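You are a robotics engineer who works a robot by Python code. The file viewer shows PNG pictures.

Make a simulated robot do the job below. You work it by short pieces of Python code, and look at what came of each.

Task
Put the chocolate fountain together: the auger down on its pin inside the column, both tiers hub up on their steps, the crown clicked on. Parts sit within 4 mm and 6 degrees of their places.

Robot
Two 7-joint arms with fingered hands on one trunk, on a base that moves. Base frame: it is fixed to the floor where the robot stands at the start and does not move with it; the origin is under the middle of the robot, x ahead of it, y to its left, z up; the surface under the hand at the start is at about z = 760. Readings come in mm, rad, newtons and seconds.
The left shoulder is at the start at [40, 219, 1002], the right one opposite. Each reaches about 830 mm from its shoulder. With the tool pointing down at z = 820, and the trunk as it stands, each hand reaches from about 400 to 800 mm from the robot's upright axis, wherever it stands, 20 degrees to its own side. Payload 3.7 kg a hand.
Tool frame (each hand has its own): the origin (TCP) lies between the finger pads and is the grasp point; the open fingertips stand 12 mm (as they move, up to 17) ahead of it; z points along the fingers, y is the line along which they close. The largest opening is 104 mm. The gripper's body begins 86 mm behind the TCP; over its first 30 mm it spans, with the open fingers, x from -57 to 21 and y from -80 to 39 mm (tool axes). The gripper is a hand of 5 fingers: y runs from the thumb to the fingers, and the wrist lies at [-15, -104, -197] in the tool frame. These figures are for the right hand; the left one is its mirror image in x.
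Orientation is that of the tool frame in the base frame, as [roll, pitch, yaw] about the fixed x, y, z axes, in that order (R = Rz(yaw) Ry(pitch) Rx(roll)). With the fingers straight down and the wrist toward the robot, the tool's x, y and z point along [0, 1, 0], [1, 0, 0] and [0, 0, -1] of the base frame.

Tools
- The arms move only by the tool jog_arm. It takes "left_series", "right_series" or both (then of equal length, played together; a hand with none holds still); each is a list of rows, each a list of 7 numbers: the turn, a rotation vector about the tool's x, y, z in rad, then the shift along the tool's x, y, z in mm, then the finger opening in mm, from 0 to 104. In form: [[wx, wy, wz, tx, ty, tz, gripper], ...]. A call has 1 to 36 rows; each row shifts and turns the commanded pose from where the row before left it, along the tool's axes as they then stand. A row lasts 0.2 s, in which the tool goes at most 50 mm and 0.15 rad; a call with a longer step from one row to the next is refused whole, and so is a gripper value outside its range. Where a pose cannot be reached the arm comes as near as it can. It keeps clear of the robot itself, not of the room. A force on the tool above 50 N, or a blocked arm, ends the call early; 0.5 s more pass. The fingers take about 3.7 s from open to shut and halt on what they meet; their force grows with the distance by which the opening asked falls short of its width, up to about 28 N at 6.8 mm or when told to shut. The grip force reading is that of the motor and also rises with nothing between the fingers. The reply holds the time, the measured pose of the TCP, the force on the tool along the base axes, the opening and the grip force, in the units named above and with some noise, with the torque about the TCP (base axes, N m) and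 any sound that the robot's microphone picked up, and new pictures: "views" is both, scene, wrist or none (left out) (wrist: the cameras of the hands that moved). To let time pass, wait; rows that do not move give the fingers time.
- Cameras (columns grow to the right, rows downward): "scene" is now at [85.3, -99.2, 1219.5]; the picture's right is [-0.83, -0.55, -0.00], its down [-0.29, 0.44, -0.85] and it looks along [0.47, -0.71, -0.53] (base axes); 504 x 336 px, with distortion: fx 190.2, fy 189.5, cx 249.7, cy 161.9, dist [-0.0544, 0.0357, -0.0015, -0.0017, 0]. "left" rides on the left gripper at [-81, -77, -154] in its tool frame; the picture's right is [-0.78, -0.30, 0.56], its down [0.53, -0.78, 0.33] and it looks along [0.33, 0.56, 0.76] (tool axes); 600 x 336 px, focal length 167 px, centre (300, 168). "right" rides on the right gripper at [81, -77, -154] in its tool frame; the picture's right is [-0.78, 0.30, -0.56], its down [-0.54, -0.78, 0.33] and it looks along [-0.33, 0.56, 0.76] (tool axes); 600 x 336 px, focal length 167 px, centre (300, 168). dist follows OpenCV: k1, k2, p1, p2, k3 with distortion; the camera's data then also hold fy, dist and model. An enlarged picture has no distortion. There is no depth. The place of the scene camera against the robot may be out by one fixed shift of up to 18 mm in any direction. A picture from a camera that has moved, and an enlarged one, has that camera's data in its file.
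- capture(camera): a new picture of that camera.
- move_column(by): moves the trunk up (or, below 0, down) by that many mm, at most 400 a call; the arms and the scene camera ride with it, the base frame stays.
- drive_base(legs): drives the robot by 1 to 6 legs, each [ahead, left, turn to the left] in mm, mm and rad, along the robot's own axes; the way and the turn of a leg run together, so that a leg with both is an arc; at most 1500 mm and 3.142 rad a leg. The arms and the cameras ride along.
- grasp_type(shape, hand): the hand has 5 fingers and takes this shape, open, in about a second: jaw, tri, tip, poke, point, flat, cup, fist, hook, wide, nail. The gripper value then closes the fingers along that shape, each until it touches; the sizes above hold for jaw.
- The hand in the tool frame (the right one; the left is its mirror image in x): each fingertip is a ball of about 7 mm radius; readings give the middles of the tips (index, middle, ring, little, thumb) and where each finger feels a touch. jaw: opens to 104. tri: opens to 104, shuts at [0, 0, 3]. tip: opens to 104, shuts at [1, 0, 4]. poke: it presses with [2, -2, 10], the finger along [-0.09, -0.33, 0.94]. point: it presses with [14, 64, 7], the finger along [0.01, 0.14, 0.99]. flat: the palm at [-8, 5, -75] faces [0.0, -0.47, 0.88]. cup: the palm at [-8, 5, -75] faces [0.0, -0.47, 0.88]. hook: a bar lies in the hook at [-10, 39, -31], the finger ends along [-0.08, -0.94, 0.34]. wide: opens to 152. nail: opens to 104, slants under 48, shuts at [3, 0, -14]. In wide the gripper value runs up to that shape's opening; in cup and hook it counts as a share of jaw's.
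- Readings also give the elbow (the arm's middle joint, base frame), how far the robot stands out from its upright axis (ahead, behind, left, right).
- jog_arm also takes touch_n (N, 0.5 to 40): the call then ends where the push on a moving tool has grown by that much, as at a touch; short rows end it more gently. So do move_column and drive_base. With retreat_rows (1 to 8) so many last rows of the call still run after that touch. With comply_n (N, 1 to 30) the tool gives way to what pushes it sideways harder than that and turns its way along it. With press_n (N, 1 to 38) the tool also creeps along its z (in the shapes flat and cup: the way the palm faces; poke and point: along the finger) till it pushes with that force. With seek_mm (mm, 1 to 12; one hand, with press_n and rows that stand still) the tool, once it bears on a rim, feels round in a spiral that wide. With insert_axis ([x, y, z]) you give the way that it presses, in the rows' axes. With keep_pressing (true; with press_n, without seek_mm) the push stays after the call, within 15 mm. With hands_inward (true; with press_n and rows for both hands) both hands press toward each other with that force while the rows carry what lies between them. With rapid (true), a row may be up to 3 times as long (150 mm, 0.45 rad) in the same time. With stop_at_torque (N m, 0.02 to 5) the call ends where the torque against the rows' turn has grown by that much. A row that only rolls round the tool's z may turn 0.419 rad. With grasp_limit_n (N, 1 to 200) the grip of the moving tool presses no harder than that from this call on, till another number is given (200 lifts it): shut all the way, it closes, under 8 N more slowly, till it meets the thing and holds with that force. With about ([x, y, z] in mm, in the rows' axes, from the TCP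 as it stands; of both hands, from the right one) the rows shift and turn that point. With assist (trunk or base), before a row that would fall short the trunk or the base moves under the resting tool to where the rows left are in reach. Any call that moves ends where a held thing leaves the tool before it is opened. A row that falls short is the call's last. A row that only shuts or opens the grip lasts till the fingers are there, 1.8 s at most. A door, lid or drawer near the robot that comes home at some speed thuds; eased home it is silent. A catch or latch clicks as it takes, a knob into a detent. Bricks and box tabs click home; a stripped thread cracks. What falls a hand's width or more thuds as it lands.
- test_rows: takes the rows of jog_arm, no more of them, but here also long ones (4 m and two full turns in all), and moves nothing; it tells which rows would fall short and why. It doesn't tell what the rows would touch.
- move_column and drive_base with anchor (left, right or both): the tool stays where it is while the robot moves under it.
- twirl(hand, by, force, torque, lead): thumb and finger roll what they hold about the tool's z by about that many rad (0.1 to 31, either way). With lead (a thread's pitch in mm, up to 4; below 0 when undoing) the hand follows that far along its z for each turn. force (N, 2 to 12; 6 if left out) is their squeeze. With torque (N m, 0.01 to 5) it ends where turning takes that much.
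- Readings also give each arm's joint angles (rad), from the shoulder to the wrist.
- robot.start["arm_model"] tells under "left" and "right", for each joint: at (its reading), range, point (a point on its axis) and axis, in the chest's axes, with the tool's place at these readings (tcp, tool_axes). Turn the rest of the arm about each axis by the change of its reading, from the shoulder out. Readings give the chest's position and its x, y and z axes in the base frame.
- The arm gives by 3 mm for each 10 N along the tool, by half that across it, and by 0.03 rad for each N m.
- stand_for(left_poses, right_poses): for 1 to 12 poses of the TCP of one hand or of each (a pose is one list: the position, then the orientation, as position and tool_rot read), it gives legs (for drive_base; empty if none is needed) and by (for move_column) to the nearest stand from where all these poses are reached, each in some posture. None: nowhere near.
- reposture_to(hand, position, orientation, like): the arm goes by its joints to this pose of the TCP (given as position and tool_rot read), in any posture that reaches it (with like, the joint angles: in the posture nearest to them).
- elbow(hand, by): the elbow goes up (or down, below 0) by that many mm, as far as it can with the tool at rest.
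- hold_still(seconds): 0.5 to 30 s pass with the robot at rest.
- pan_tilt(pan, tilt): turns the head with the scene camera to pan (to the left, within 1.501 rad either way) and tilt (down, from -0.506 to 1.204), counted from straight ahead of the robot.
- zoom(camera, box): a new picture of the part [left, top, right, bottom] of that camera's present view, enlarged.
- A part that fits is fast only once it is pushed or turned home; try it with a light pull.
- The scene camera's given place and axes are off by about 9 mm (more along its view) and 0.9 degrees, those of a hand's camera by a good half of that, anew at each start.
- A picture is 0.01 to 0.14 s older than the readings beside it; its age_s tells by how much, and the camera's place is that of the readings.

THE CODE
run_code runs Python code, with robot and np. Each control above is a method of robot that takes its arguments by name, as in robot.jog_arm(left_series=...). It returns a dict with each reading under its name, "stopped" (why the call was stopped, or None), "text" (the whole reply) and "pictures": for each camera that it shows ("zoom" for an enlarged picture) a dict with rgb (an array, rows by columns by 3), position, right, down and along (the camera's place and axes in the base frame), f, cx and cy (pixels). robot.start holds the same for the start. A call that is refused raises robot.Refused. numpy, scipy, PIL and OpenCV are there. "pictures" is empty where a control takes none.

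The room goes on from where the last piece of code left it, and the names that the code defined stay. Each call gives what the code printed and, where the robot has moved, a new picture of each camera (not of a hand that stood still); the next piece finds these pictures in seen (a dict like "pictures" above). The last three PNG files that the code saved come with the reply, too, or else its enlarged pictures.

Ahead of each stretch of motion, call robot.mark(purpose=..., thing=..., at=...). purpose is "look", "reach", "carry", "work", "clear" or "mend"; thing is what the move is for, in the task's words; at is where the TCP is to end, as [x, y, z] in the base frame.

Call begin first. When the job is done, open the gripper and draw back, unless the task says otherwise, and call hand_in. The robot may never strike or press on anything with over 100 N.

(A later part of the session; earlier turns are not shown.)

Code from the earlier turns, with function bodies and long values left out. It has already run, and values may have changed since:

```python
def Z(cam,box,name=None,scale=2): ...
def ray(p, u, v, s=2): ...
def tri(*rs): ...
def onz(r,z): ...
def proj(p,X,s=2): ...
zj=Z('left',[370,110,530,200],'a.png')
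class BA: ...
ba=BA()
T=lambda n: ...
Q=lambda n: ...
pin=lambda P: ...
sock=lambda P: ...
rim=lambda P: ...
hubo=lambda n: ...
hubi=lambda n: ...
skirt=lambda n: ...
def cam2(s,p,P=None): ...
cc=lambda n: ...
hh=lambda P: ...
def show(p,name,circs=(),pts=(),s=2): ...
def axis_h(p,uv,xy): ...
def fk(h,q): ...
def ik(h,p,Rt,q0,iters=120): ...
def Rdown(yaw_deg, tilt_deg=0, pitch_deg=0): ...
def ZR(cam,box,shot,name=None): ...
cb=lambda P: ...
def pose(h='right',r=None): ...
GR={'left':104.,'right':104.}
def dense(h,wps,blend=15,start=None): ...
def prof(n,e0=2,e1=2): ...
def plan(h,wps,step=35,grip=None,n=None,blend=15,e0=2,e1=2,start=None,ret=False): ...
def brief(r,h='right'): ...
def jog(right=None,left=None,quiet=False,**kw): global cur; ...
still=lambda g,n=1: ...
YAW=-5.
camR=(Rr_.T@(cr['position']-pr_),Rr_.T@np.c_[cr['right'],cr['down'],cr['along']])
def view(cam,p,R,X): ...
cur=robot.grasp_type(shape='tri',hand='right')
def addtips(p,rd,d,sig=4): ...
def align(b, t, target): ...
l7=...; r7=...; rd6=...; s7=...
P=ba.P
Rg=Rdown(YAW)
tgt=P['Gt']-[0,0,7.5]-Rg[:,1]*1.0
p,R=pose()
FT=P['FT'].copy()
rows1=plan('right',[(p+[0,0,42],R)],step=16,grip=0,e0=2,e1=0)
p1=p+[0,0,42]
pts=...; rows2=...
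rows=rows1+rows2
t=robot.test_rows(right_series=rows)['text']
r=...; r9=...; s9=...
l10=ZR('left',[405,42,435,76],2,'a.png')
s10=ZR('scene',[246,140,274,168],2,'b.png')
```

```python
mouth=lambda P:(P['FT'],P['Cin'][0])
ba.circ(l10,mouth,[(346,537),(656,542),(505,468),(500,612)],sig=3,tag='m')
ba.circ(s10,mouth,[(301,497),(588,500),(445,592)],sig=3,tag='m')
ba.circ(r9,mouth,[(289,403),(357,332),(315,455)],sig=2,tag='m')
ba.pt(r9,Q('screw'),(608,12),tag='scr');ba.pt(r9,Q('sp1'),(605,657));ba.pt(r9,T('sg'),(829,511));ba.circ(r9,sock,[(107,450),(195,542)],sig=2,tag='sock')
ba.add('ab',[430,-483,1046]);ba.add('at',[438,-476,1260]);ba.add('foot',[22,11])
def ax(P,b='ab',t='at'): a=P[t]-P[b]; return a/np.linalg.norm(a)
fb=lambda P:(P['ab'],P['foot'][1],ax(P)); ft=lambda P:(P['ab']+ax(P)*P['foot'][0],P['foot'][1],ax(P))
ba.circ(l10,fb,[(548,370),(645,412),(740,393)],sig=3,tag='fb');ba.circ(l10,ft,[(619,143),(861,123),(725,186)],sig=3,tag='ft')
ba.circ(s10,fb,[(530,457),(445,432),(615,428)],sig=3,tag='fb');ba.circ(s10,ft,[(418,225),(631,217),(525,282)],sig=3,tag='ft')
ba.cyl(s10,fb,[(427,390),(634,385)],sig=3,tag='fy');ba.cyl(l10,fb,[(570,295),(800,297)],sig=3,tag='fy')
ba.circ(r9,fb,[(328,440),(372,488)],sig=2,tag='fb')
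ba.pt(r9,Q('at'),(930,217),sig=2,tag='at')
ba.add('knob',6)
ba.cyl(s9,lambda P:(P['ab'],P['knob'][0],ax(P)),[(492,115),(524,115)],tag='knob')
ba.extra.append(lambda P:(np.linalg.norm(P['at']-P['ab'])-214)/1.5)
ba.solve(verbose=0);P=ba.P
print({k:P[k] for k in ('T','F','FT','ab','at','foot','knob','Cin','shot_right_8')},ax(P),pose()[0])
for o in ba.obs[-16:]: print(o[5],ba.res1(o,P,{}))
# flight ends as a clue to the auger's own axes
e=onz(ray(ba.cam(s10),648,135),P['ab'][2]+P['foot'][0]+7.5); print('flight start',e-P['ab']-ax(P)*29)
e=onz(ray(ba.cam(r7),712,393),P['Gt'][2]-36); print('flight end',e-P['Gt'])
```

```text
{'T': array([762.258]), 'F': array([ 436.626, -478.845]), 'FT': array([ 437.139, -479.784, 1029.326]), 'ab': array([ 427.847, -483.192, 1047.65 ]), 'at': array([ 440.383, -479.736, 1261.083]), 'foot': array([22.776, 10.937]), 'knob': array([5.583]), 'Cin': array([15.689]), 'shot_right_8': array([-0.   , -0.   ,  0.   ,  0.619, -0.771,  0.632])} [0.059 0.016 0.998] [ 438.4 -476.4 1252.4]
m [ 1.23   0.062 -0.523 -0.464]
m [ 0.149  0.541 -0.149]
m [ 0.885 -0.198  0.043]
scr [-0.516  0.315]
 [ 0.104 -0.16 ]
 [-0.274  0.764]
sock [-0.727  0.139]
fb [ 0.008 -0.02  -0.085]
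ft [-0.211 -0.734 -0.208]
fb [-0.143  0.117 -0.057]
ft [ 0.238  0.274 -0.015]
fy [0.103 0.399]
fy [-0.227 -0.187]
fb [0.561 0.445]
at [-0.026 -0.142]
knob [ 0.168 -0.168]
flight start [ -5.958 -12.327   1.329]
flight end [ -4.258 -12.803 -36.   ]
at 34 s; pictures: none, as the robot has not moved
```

```python
FT=P['FT'].copy()
pa,Ra=align(P['ab'],P['at'],np.r_[FT[:2],1037])
rows=plan('right',[(pa,Ra),(pa-[0,0,22],)],step=7,grip=0,blend=2,e0=1,e1=1)
r=jog(rows,touch_n=2.5); rd9=cur
r11=ZR('right',[215,175,325,255],9,'a.png'); l11=ZR('left',[400,10,445,76],2,'b.png'); s11=ZR('scene',[225,80,290,170],2,'c.png')
```

```text
t: 35.5
right_position: [433.4, -477.5, 1221.2]
right_tool_rot: [3.088, -0.016, 1.484]
right_contact_force: [-0.3, 0.1, -1.7]
right_wrist_torque: [0.03, 0.01, -0.02]
right_gripper_width: 4.2
right_gripper_force: 9.9
right_shape: tri
right_fingertips: [[8.2, 2.9, 3.3], [-9.8, 9.2, 2.8], [-24.7, -4.4, -66.1], [-37.0, -5.8, -70.3], [0.7, -8.5, 2.0]]
right_touch: [[3.3, 2.5, 3.3], [-6.3, 6.0, 4.0], -, -, [-1.9, -3.8, 4.0]]
right_joint angles: [1.923, 0.916, -1.073, 1.874, 1.553, -1.716, 0.733]
right_elbow: [154.0, -644.1, 1230.2]
right joints allow a turn about the tool's z of: [2.269, -1.92]
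at 36 s; pictures: scene, right, a.png, b.png, c.png
```

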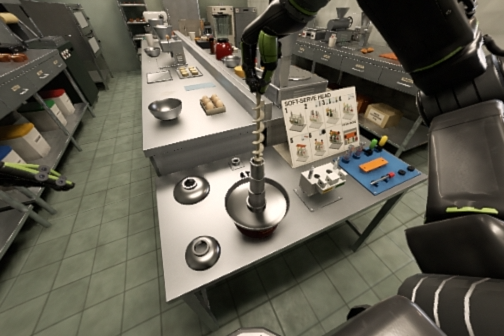

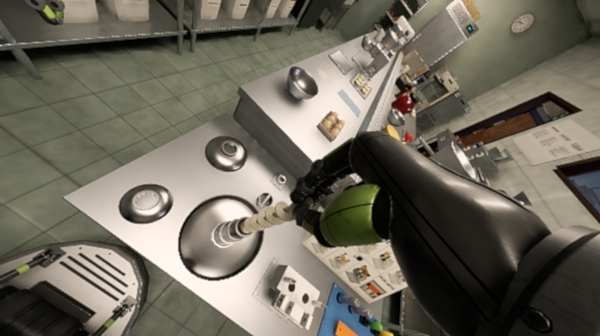

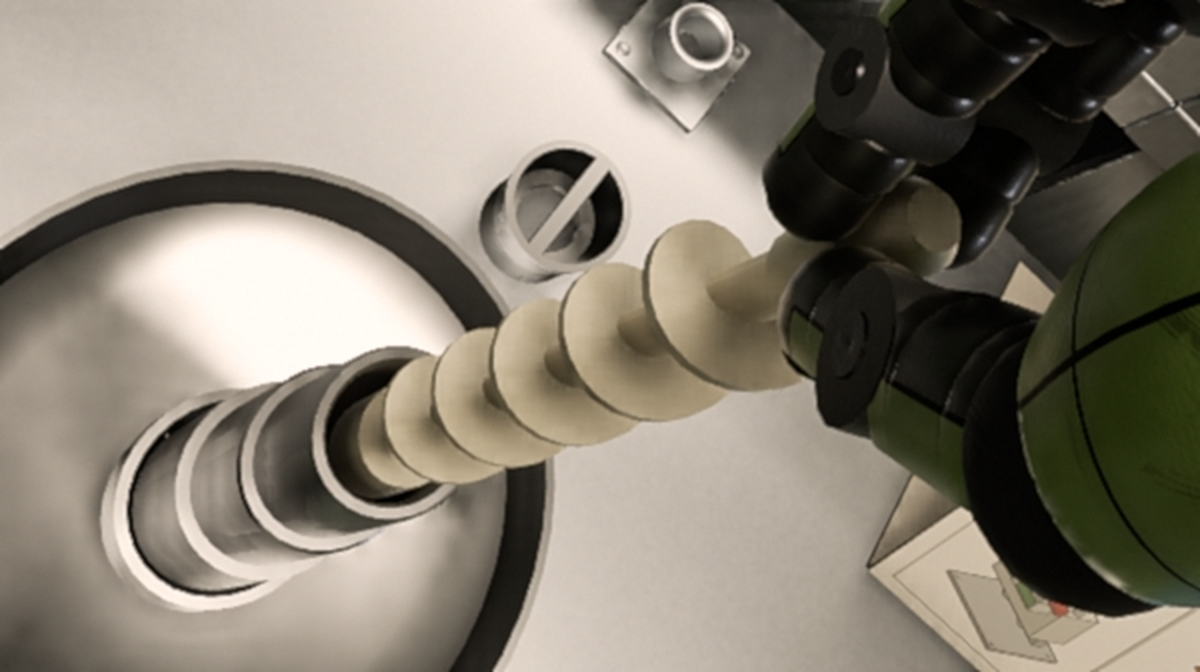

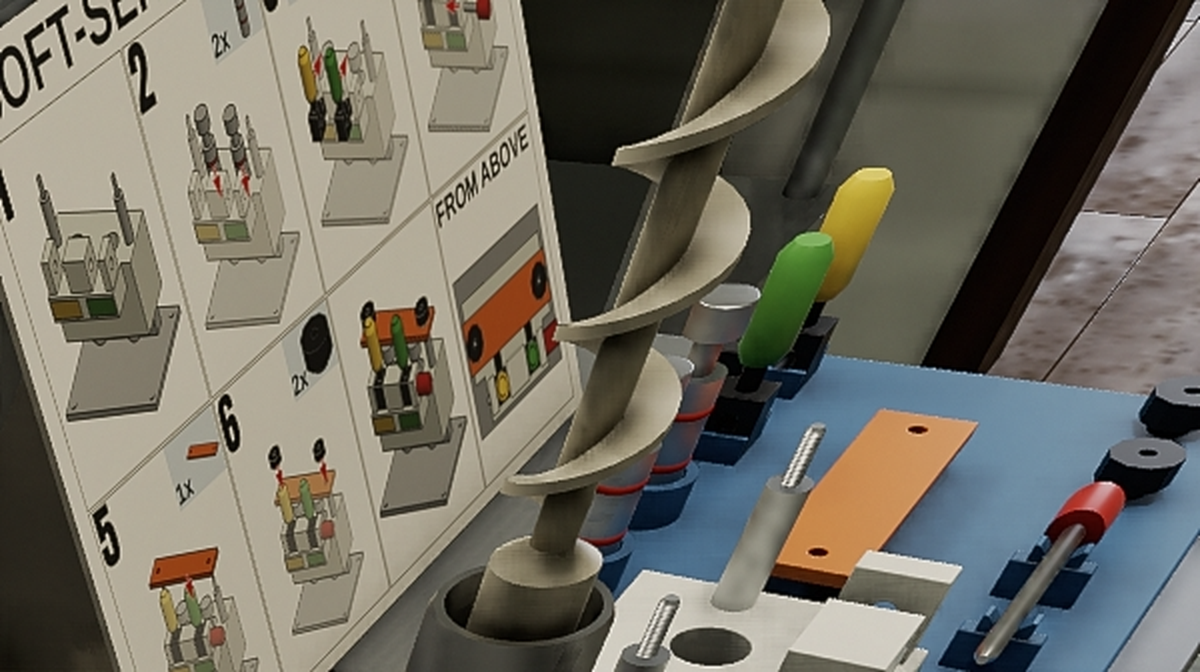

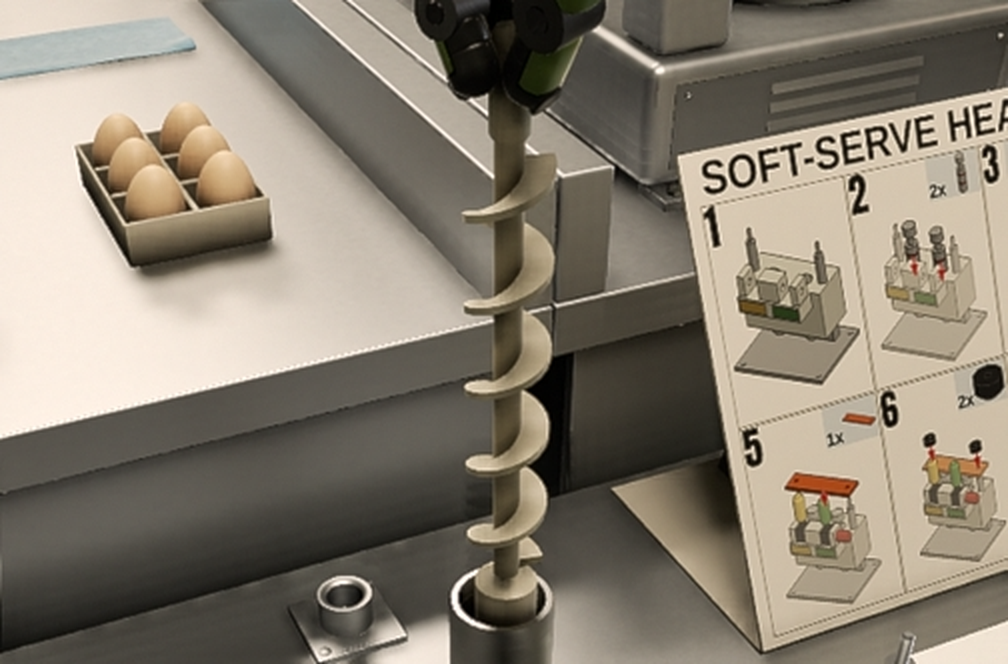

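```python
p,R=pose(); print(pa)
q=np.r_[p[:2]+[0.8,0.5],0]
rows=plan('right',[(q+[0,0,p[2]-10],R),(q+[0,0.5,1044],)],step=8,grip=0,blend=2,e0=1,e1=5)
r=jog(rows,touch_n=3); rd10=cur; print(len(rows))
l12=ZR('left',[400,30,445,86],2,'b.png'); s12=ZR('scene',[235,130,280,180],2,'c.png')
```

```text
[ 435.674 -476.305 1242.099]
t: 43.7
right_position: [436.9, -475.4, 1046.3]
right_tool_rot: [3.085, -0.022, 1.485]
right_contact_force: [-0.1, 0.7, -1.0]
right_wrist_torque: [0.02, 0.0, -0.01]
right_gripper_width: 5.3
right_gripper_force: 11.6
right_shape: tri
right_fingertips: [[8.2, 2.9, 3.3], [-9.8, 9.2, 2.8], [-24.7, -4.4, -66.1], [-37.0, -5.8, -70.3], [0.7, -8.5, 2.0]]
right_touch: [[2.6, 1.3, 2.1], [-6.0, 6.4, 3.4], -, -, [-1.2, -3.6, 2.3]]
right_joint angles: [1.536, 1.122, -1.201, 2.22, 1.251, -1.37, 0.862]
right_elbow: [106.5, -673.1, 1153.3]
right joints allow a turn about the tool's z of: [2.618, -3.665]
stopped in row 26 (right hand): the force on the tool changed by as much as was asked; the commanded pose now lies on the row's line, as far along as the tool got
26
at 44 s; pictures: scene, right, b.png, c.png
```

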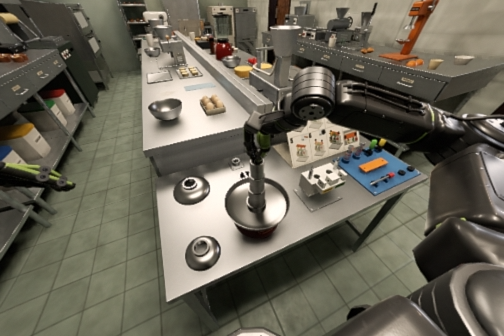

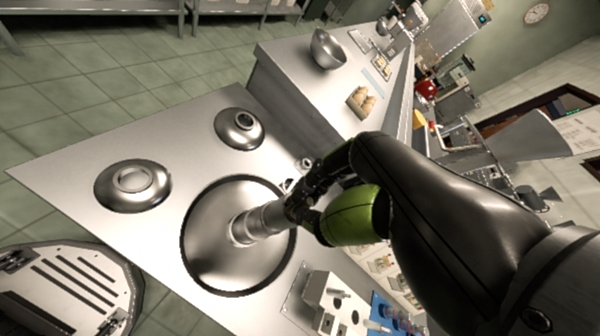

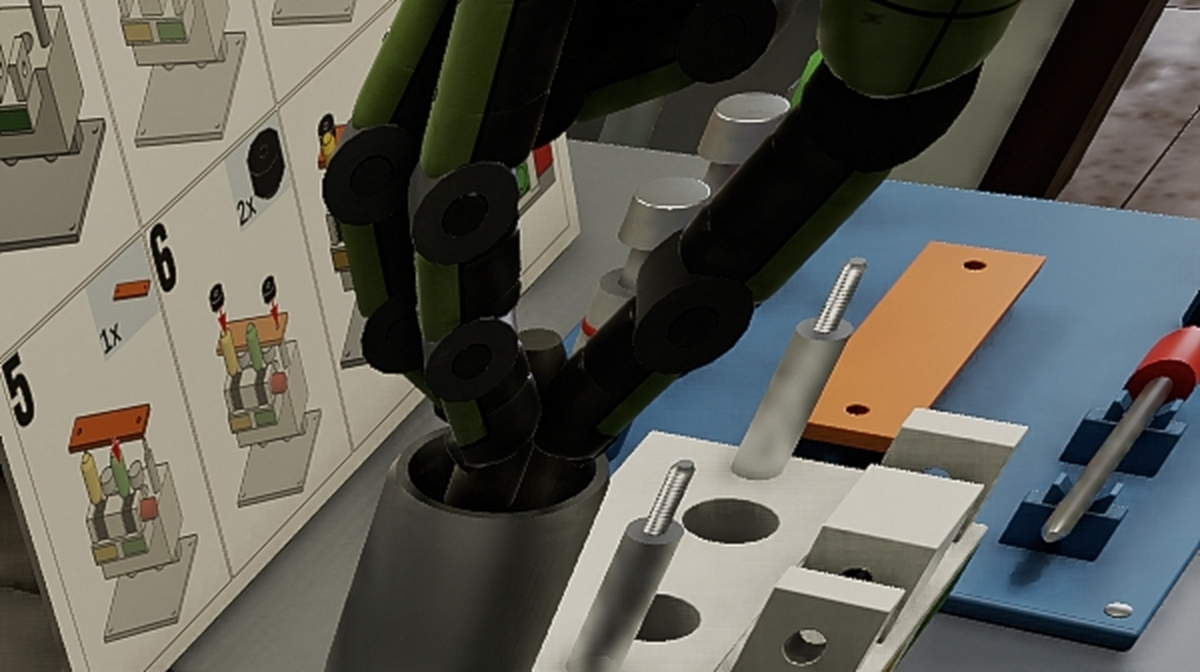

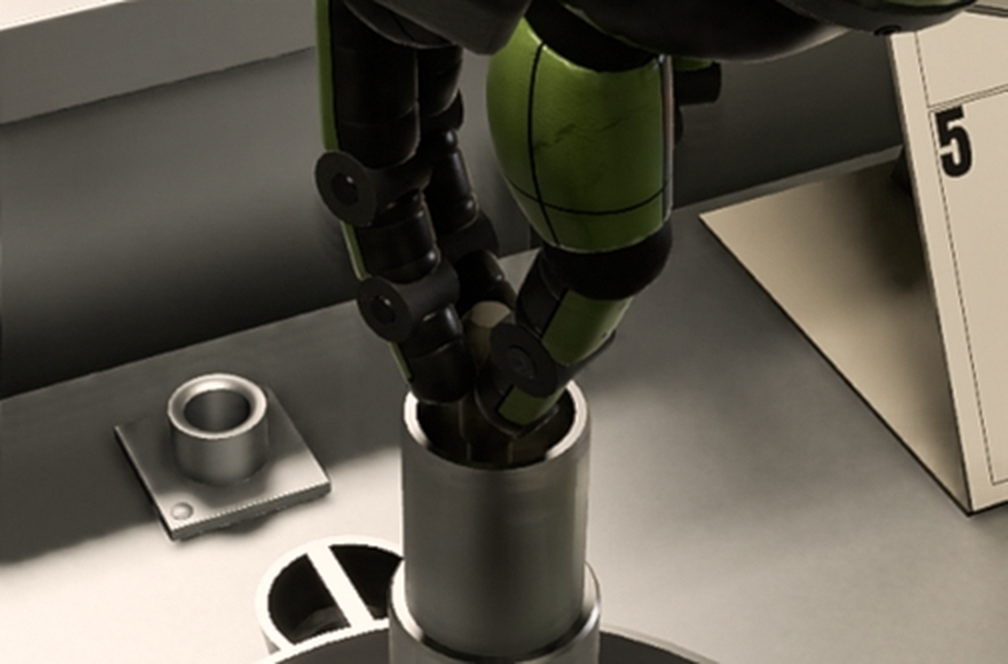

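```python
X,e=tri(ray(ba.cam(l12),540,338),ray(ba.cam(s12),489,313)); print(X,e,'foot z',X[2]-214,'pin top',P['pinz'],'column top',P['FT'])
# tier profiles from the standing cameras
lA=ZR('left',[285,128,331,170],2,'a.png'); sA=ZR('scene',[168,170,214,210],2,'b.png'); lB=ZR('left',[345,170,391,212],2,'c.png')
print(P['A'],P['B'],P['K'],P['T'])
```

```text
[ 440.483 -479.239 1053.536] [0.1, 0.1] foot z 839.5355045559029 pin top [857.509] column top [ 437.139 -479.784 1029.326]
[ 710.61  -380.738  807.504   28.654   22.694   74.969] [ 462.609 -274.636  801.961   24.749   19.496   54.6  ] [ 592.454 -571.212  803.522   28.611] [762.258]
at 44 s; pictures: a.png, b.png, c.png
```

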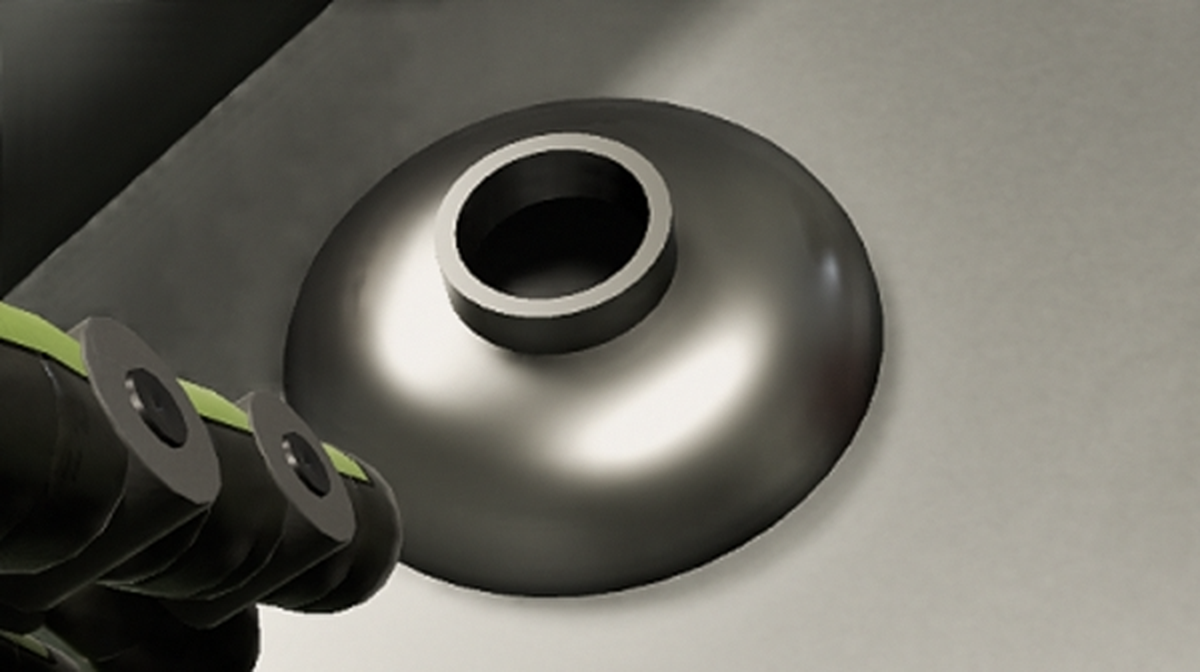

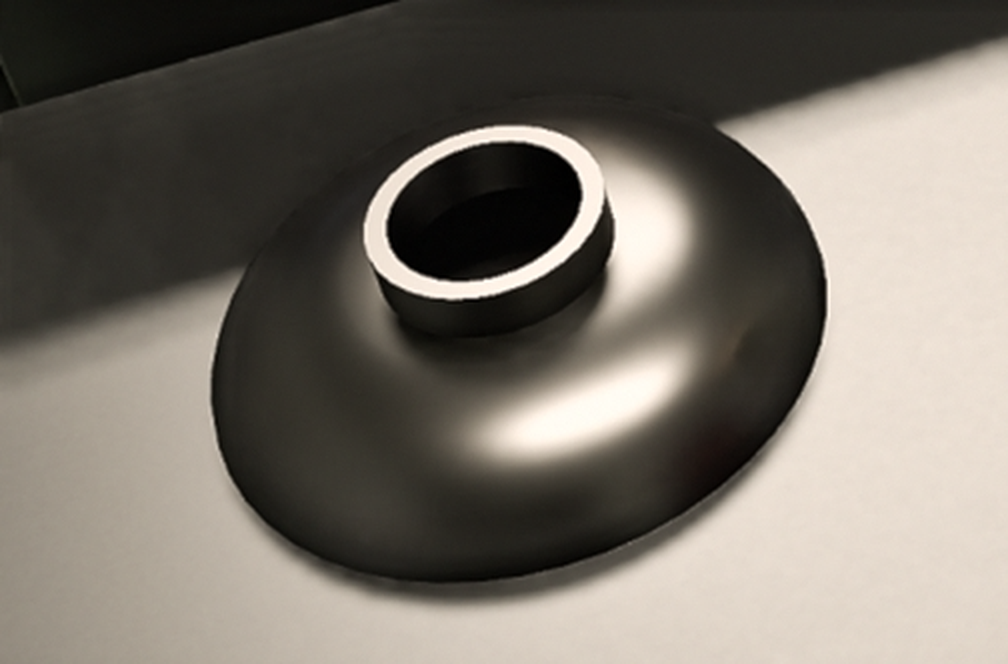

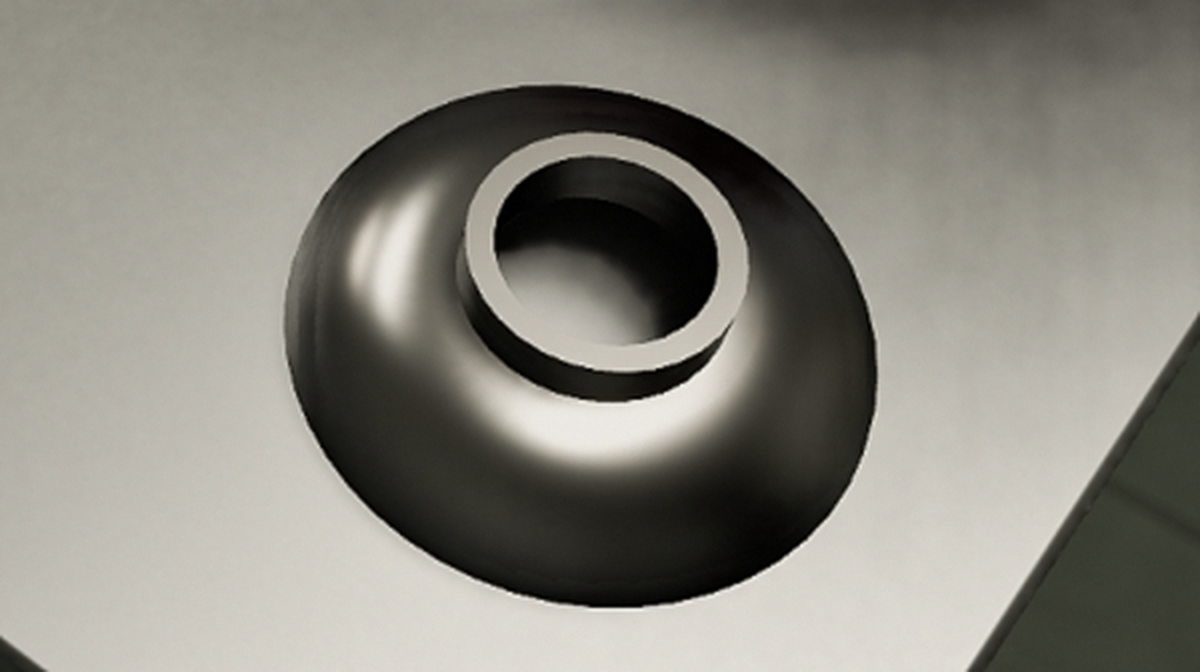

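```python
ba.add('Ah',[13,18]);ba.add('Bh',[13,18])
ho=lambda n:(lambda P:(P[n][:3]-[0,0,P[n+'h'][0]],P[n][3])); hi=lambda n:(lambda P:(P[n][:3]-[0,0,P[n+'h'][1]],P[n][4]))
ba.circ(lA,hubo('A'),[(435,238),(565,132),(673,212),(540,317)],sig=3,tag='A');ba.circ(lA,hubi('A'),[(456,235),(562,149),(650,214),(543,299)],sig=3,tag='Ai')
ba.circ(sA,hubo('A'),[(363,235),(510,124),(606,190),(455,300)],sig=3,tag='A');ba.circ(sA,hubi('A'),[(387,231),(506,141),(582,193),(462,282)],sig=3,tag='Ai')
ba.circ(lB,hubo('B'),[(465,240),(595,131),(749,265),(622,372)],sig=3,tag='B');ba.circ(lB,hubi('B'),[(494,240),(597,156),(718,262),(618,346)],sig=3,tag='Bi')
ba.circ(lA,ho('A'),[(545,354)],sig=3);ba.circ(sA,ho('A'),[(465,337)],sig=3);ba.circ(lA,hi('A'),[(568,197)],sig=3);ba.circ(sA,hi('A'),[(515,188)],sig=3)
ba.circ(lB,ho('B'),[(612,402)],sig=3);ba.circ(lB,hi('B'),[(585,198)],sig=3);ba.circ(zj,ho('B'),[(412,357)]);ba.circ(zj,hi('B'),[(418,245)])
ba.solve(verbose=0);P=ba.P
print({k:P[k] for k in ('T','A','Ah','B','Bh','FT','Ctop','Cs2','Cs1')})
p,R=pose()
robot.mark(purpose='clear',thing='auger',at=list(p+[0,0,45]))
jog(still(34,1),quiet=True,grasp_limit_n=200); print(cur['right_gripper_width'],cur['right_contact_force'],cur['stopped'])
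r=jog(plan('right',[(p+[0,0,45],R)],step=25,grip=70,e0=1,e1=1),quiet=True); print(r['stopped'])
robot.mark(purpose='reach',thing='large tier',at=list(P['A'][:3]))
cur=robot.grasp_type(shape='tip',hand='right'); GR['right']=104.; brief(cur); rd11=cur
l13=ZR('left',[385,0,475,86],2,'b.png'); s13=ZR('scene',[215,90,300,180],2,'c.png'); r13=ZR('right',[230,120,400,290],11,'a.png')
```

```text
{'T': array([761.402]), 'A': array([ 711.887, -380.885,  806.446,   28.621,   22.807,   75.164]), 'Ah': array([13.573, 17.151]), 'B': array([ 463.458, -274.566,  801.041,   24.789,   19.532,   54.734]), 'Bh': array([13.209, 17.26 ]), 'FT': array([ 437.218, -479.756, 1029.409]), 'Ctop': array([949.876,  18.459]), 'Cs2': array([899.67 ,  22.693]), 'Cs1': array([845.139,  25.929])}
36.5 [-0.2, 0.4, 0.4] None
None
t: 47.0
right_position: [437.1, -476.2, 1092.3]
right_tool_rot: [3.086, -0.023, 1.484]
right_contact_force: [0.0, -0.8, -2.1]
right_wrist_torque: [0.03, -0.01, -0.01]
right_gripper_width: 96.2
right_gripper_force: 0.0
right_shape: tip
right_fingertips: [[0.1, 57.0, 3.1], [-9.0, -2.8, -43.2], [-24.6, -7.2, -54.3], [-36.0, -8.8, -62.1], [0.1, -58.9, 1.5]]
right_joint angles: [1.627, 1.08, -1.138, 2.161, 1.354, -1.466, 0.831]
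right_elbow: [117.7, -669.2, 1169.4]
at 47 s; pictures: scene, right, b.png, c.png, a.png
```

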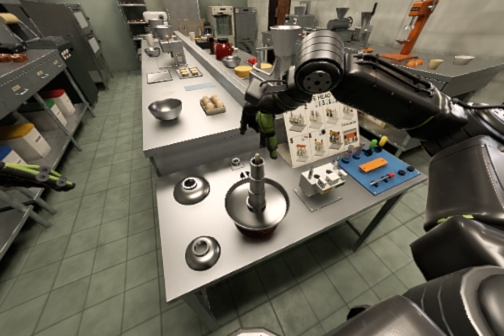

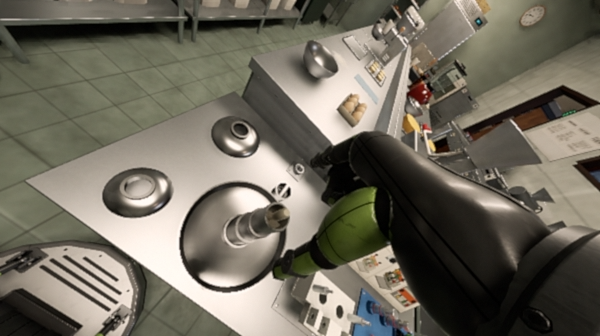

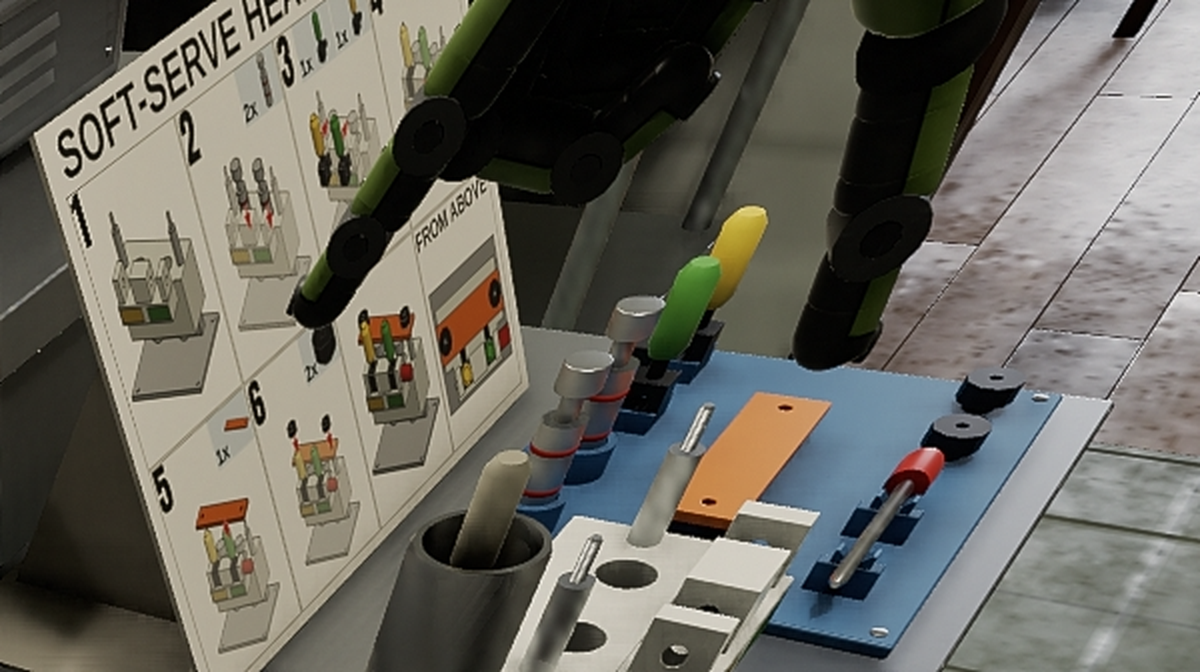

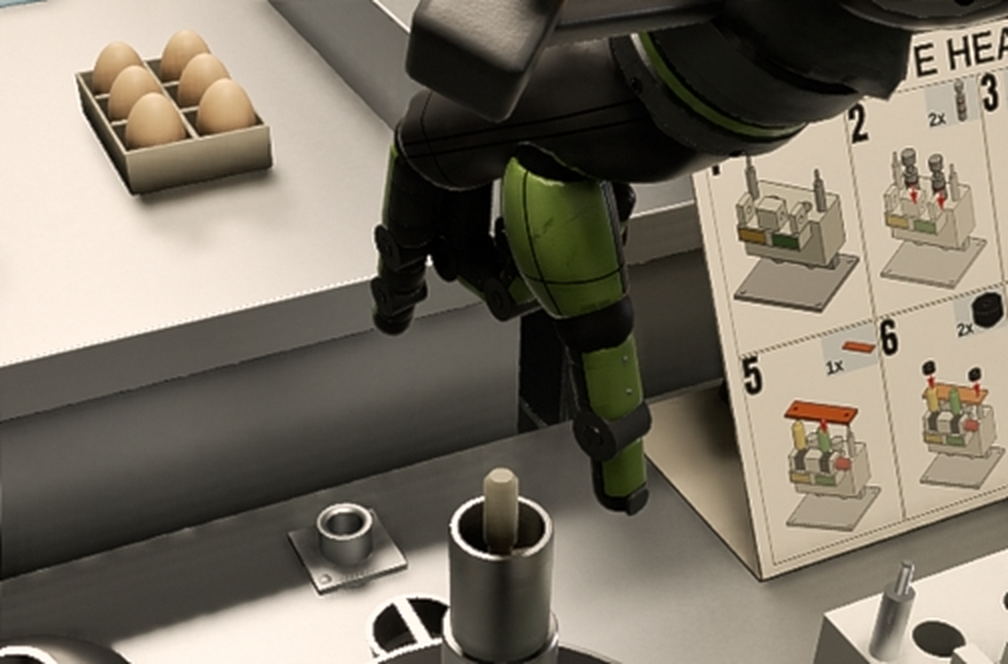

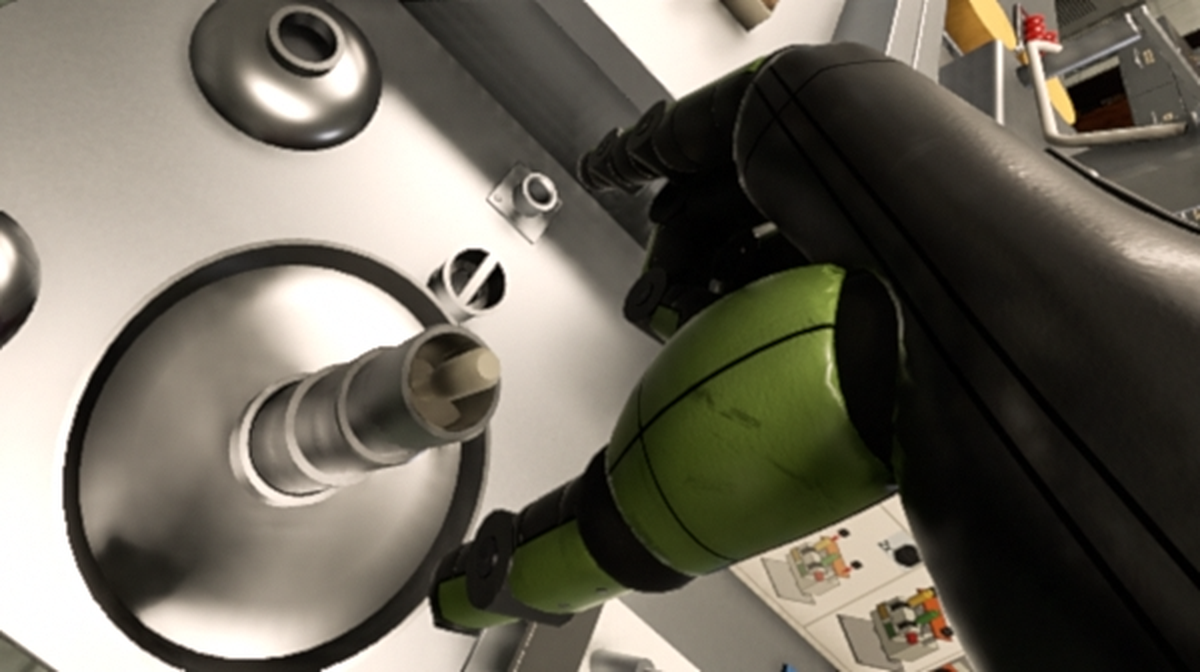

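```python
p,R=pose()
tl=lambda X:R.T@(X-p)
print('auger top',tri(ray(ba.cam(l13),512,457),ray(ba.cam(s13),501,476),ray(ba.cam(r13),488,364)))
for n,rs in dict(midDIP=[(l13,588,168),(s13,497,298),(r13,645,297)],thumbIP=[(l13,882,238),(s13,596,434),(r13,487,560)],idxPIP=[(l13,428,135),(s13,384,248),(r13,648,124)],idxDIP=[(l13,355,247),(s13,381,298)]).items():
    X,e=tri(*[ray(ba.cam(a),u,v) for a,u,v in rs]); print(n,tl(X),e)
A=P['A']; FT=P['FT']
def tcp_for(pinch,R): return np.array(pinch)-R@[0,0,3.]
for yaw in (-5,5,15,25):
    RA=Rdown(yaw,55)
    w=[(np.r_[A[:2],1000],RA),(tcp_for(np.r_[A[:2],801],RA),),(np.r_[A[:2],900],),(np.r_[FT[:2],1115],),(np.r_[FT[:2],935],)]
    rows=[];st=pose()
    for x in w:
        rows+=plan('right',[(x[0],RA)],n=5,start=st,grip=80); st=(x[0],RA)
    print(yaw,robot.test_rows(right_series=rows)['text'][:250].split('\n')[0])
    Rc=np.array(cur['chest axes']); Rc=Rc.T; pc=np.array(cur['chest position'])
    for X in (np.r_[A[:2],801],np.r_[FT[:2],1115],np.r_[FT[:2],935]):
        q,e,m=ik('right',Rc.T@(X-pc),Rc.T@RA,cur['right_joint angles'],80); pts=fk('right',q)[2]@Rc.T+pc
        print('   ',q,round(e,1),round(m,2),'elbow',pts[3].round(),'wrist',pts[5].round())
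```

```text
auger top (array([ 437.674, -479.824, 1052.536]), [0.3, 0.4, 0.5])
midDIP [ -7.351   9.616 -24.443] [0.7, 1.7, 1.5]
thumbIP [  8.233 -54.268 -18.682] [0.6, 0.6, 1.0]
idxPIP [ 11.482  45.957 -33.659] [1.0, 1.2, 0.9]
idxDIP [ 7.407 54.504 -9.065] [1.5, 1.5]
-5 right hand would fall short: row 9, 10, 11 (row 9: the arm is stretched; short by 3.0 mm and 0.0 rad; another posture of the arm reaches the last pose; with assist the robot looks for a place from which the rows are in reach)
    [ 1.138 -0.003 -0.525  0.035  1.777 -0.949 -0.573] 14.5 0.0 elbow [ 337. -442. 1035.] wrist [ 584. -533.  904.]
    [ 0.938  1.254 -0.589  1.878  2.078 -1.033  0.571] 0.0 0.64 elbow [  50. -669. 1101.] wrist [ 318. -640. 1216.]
    [ 0.396  1.16  -0.497  1.827  2.031 -0.799  0.18 ] 0.0 0.69 elbow [  25. -650. 1035.] wrist [ 318. -640. 1036.]
5 right hand would fall short: row 7, 8, 9, 10, 11, 12, 13, 14, 15 (row 7: the arm is stretched; short by 15.0 mm and 0.0 rad; another posture of the arm reaches the last pose; with assist the robot looks for a place from which the rows are in reach)
    [ 1.043  0.112 -0.754  0.356  1.885 -1.014 -0.444] 41.2 0.32 elbow [ 313. -469. 1005.] wrist [ 583. -536.  913.]
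    [ 0.909  1.072 -0.449  1.731  2.073 -1.29   0.453] 0.0 0.72 elbow [  94. -660. 1069.] wrist [ 348. -658. 1216.]
    [ 0.454  1.002 -0.411  1.68   2.007 -1.099  0.071] 0.0 0.83 elbow [  58. -635. 1001.] wrist [ 348. -658. 1036.]
15 right hand would fall short: row 5, 6, 7, 8, 9, 10, 11, 12, 13, 14, 15, 16 (row 5: the arm is stretched; short by 25.0 mm and 0.087 rad; another posture of the arm reaches the last pose; with assist the robot looks for a place from which the rows are
    [ 1.089  0.1   -0.877  0.292  2.005 -1.178 -0.548] 74.9 0.26 elbow [ 320. -466. 1016.] wrist [ 588. -536.  919.]
    [ 0.998  0.967 -0.491  1.581  2.122 -1.466  0.318] 0.0 0.54 elbow [ 129. -652. 1066.] wrist [ 380. -671. 1216.]
    [ 0.578  0.905 -0.45   1.53   2.023 -1.319 -0.046] 0.0 0.69 elbow [  93. -628.  993.] wrist [ 380. -671. 1036.]
25 right hand would fall short: row 4, 5, 6, 7, 8, 9, 10, 11, 12, 13, 14, 15, 16, 17 (row 4: the arm is stretched; short by 15.0 mm and 0.052 rad; another posture of the arm reaches the last pose; with assist the robot looks for a place from which the r
    [ 1.119  0.102 -0.947  0.285  2.044 -1.31  -0.608] 103.7 0.25 elbow [ 324. -466. 1024.] wrist [ 593. -537.  930.]
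    [ 1.124  0.904 -0.621  1.429  2.205 -1.597  0.172] 0.0 0.41 elbow [ 157. -648. 1079.] wrist [ 414. -678. 1216.]
    [ 0.732  0.851 -0.581  1.376  2.078 -1.477 -0.178] 0.0 0.53 elbow [ 128. -626. 1002.] wrist [ 414. -678. 1036.]
at 47 s; pictures: scene
```

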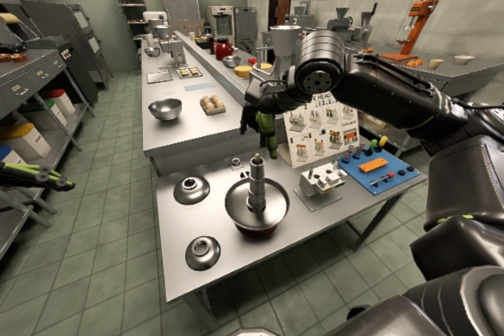

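```python
K=P['K']; B=P['B']
RK=Rdown(-3,12)
def chain(h,wl,n=4,grip=80):
    rows=[];st=pose(h)
    for x,R_ in wl:
        rows+=plan(h,[(x,R_)],n=n,start=st,grip=grip); st=(np.array(x,float),R_)
    return rows
for ya,yf in ((0,-15),(0,-30),(-10,-30)):
    RA=Rdown(ya,-30);RF=Rdown(yf,-30)
    rows=chain('left',[(np.r_[A[:2],850],RA),(np.r_[A[:2],803],RA),(np.r_[A[:2],900],RA),(np.r_[FT[:2],1120],RF),(np.r_[FT[:2],935],RF),(np.r_[FT[:2],1090],RF),(np.r_[B[:2],1000],Rdown(yf,-20)),(np.r_[B[:2],797],Rdown(yf,-20))])
    print(ya,yf,robot.test_rows(left_series=rows)['text'][:300].split('\n')[0])
    for X,R_ in ((np.r_[A[:2],803],RA),(np.r_[FT[:2],1120],RF),(np.r_[FT[:2],935],RF),(np.r_[B[:2],797],Rdown(yf,-20))):
        q,e,m=ik('left',Rc.T@(X-pc),Rc.T@R_,cur['left_joint angles'],80); pts=fk('left',q)[2]@Rc.T+pc
        print('   ',q,round(e,1),round(m,2),'elbow',pts[3].round(),'wrist',pts[5].round())
for X,R_ in (([450,-680,1090],Rdown(5,20)),([470,-670,1080],RK),([480,-680,1080],Rdown(10,25))):
    print(X,(X+R_@camR[0]).round(),view(camR,np.array(X),R_,[np.r_[FT[:2],z] for z in (900,1030,1120)]))
    rows=chain('right',[(np.r_[K[:2],1070],RK),(np.r_[K[:2],794],RK),(np.r_[K[:2],1000],RK),(X,R_)])
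    print(robot.test_rows(right_series=rows)['text'][:300].split('\n')[0])
q,e,m=ik('right',Rc.T@(np.r_[K[:2],794]-pc),Rc.T@RK,cur['right_joint angles'],80); pts=fk('right',q)[2]@Rc.T+pc; print(q,e,pts[3],pts[5])
```

```text
0 -15 every row is in reach
    [ 1.354  0.133 -1.868  0.991 -2.376  0.648 -1.218] 0.0 0.49 elbow [ 497.  -21. 1077.] wrist [ 607. -269.  966.]
    [ 2.042 -0.042 -1.616  1.59  -1.866  1.184 -1.103] 0.0 0.36 elbow [ 454.  -65. 1294.] wrist [ 365. -345. 1283.]
    [ 1.679 -0.082 -1.843  1.669 -2.34   1.116 -0.839] 0.0 0.32 elbow [ 479.  -87. 1180.] wrist [ 365. -345. 1098.]
    [ 1.318  0.456 -1.953  2.092 -2.791  1.239 -0.958] 0.0 0.07 elbow [ 505.   82. 1070.] wrist [ 384. -169.  977.]
0 -30 every row is in reach
    [ 1.354  0.133 -1.868  0.991 -2.376  0.648 -1.218] 0.0 0.49 elbow [ 497.  -21. 1077.] wrist [ 607. -269.  966.]
    [ 1.941  0.034 -1.549  1.575 -1.821  1.056 -1.444] 0.0 0.44 elbow [ 475.  -47. 1266.] wrist [ 403. -331. 1283.]
    [ 1.577  0.025 -1.748  1.654 -2.318  0.943 -1.216] 0.0 0.43 elbow [ 494.  -57. 1149.] wrist [ 403. -331. 1098.]
    [ 0.997  0.597 -1.564  2.065 -2.744  1.088 -1.565] 0.0 0.12 elbow [ 468.  136. 1002.] wrist [ 414. -152.  977.]
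-10 -30 every row is in reach
    [ 1.307  0.167 -1.758  0.939 -2.215  0.535 -1.609] 0.0 0.57 elbow [ 496.  -10. 1065.] wrist [ 628. -253.  966.]
    [ 1.941  0.034 -1.549  1.575 -1.821  1.056 -1.444] 0.0 0.44 elbow [ 475.  -47. 1266.] wrist [ 403. -331. 1283.]
    [ 1.577  0.025 -1.748  1.654 -2.318  0.943 -1.216] 0.0 0.43 elbow [ 494.  -57. 1149.] wrist [ 403. -331. 1098.]
    [ 0.997  0.597 -1.564  2.065 -2.744  1.088 -1.565] 0.0 0.12 elbow [ 468.  136. 1002.] wrist [ 414. -152.  977.]
[450, -680, 1090] [ 372. -663. 1263.] [[185.0, 192.0], [155.0, 156.0], [110.0, 102.0]]
every row is in reach
[470, -670, 1080] [ 396. -619. 1248.] [[153.0, 205.0], [110.0, 173.0], [28.0, 111.0]]
every row is in reach
[480, -680, 1080] [ 404. -685. 1255.] [[188.0, 201.0], [152.0, 166.0], [97.0, 114.0]]
every row is in reach
[ 1.061  0.734 -1.227  1.151  1.395 -0.748  0.089] 1.3535692588101655e-13 [ 197.181 -615.576 1037.369] [ 485.599 -621.464  983.794]
at 47 s; pictures: scene
```

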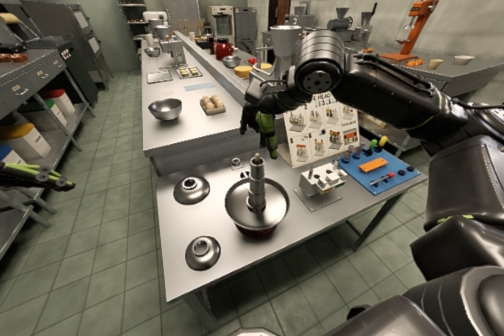

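```python
robot.mark(purpose='reach',thing='large tier (left hand) and crown (right hand)',at=[A[0],A[1],805])
cur=robot.grasp_type(shape='tri',hand='right'); cur=robot.grasp_type(shape='tri',hand='left')
RA=Rdown(-8,-30)
p,R=pose()
rrows,pts=plan('right',[(np.r_[K[:2]+[5,-3],1088],RK),(np.r_[K[:2]+[3,-1],925],RK)],step=38,grip=78,ret=True)
lrows=plan('left',[(np.r_[A[:2]+[-10,20],890],RA),(tcp_for(np.r_[A[:2],835],RA),RA)],n=len(rrows),grip=80)
print(len(rrows),np.abs(np.linalg.norm(np.array(lrows)[:,3:6],axis=1)).max())
t=robot.test_rows(right_series=rrows,left_series=lrows)['text']; print(t[:100])
if t.startswith('every'):
    r=jog(rrows,lrows); rd12=cur
    l14=ZR('left',[260,150,400,280],12,'a.png'); s14=ZR('scene',[160,110,310,215],2,'b.png'); r14=ZR('right',[200,165,330,265],12,'c.png')
```

```text
12 43.97485896429057
every row is in reach
left fingertips at the last pose, as now bent (base frame): [[767.0, -398.0, 8
t: 52.5
left_position: [713.2, -381.8, 837.0]
left_tool_rot: [3.141, 0.52, 1.426]
left_contact_force: [-0.9, -0.2, -0.6]
left_wrist_torque: [0.03, 0.04, -0.03]
left_gripper_width: 78.8
left_gripper_force: 0.1
left_shape: tri
left_fingertips: [[-9.1, 46.9, 3.9], [8.9, 46.8, 3.4], [24.8, -6.9, -56.0], [36.0, -8.0, -61.8], [0.5, -48.0, 2.7]]
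left_joint angles: [1.196, 0.215, -1.395, 1.054, -2.391, 0.757, -1.731]
left_elbow: [490.1, 6.1, 1038.8]
right_position: [595.7, -573.1, 924.4]
right_tool_rot: [-3.141, -0.206, 1.514]
right_contact_force: [1.1, 0.4, -0.2]
right_wrist_torque: [-0.01, -0.03, 0.02]
right_gripper_width: 77.4
right_gripper_force: 0.1
right_shape: tri
right_fingertips: [[9.2, 46.4, 3.7], [-9.1, 46.5, 4.1], [-24.6, -7.2, -54.3], [-37.3, -8.7, -62.4], [0.5, -46.7, 2.7]]
right_joint angles: [1.292, 0.812, -1.218, 1.316, 1.408, -0.99, 0.234]
right_elbow: [193.2, -636.8, 1092.5]
left joints allow a turn about the tool's z of: [0.349, -0.873]
right joints allow a turn about the tool's z of: [2.094, -1.047]
at 53 s; pictures: scene, right, left, a.png, b.png, c.png
```

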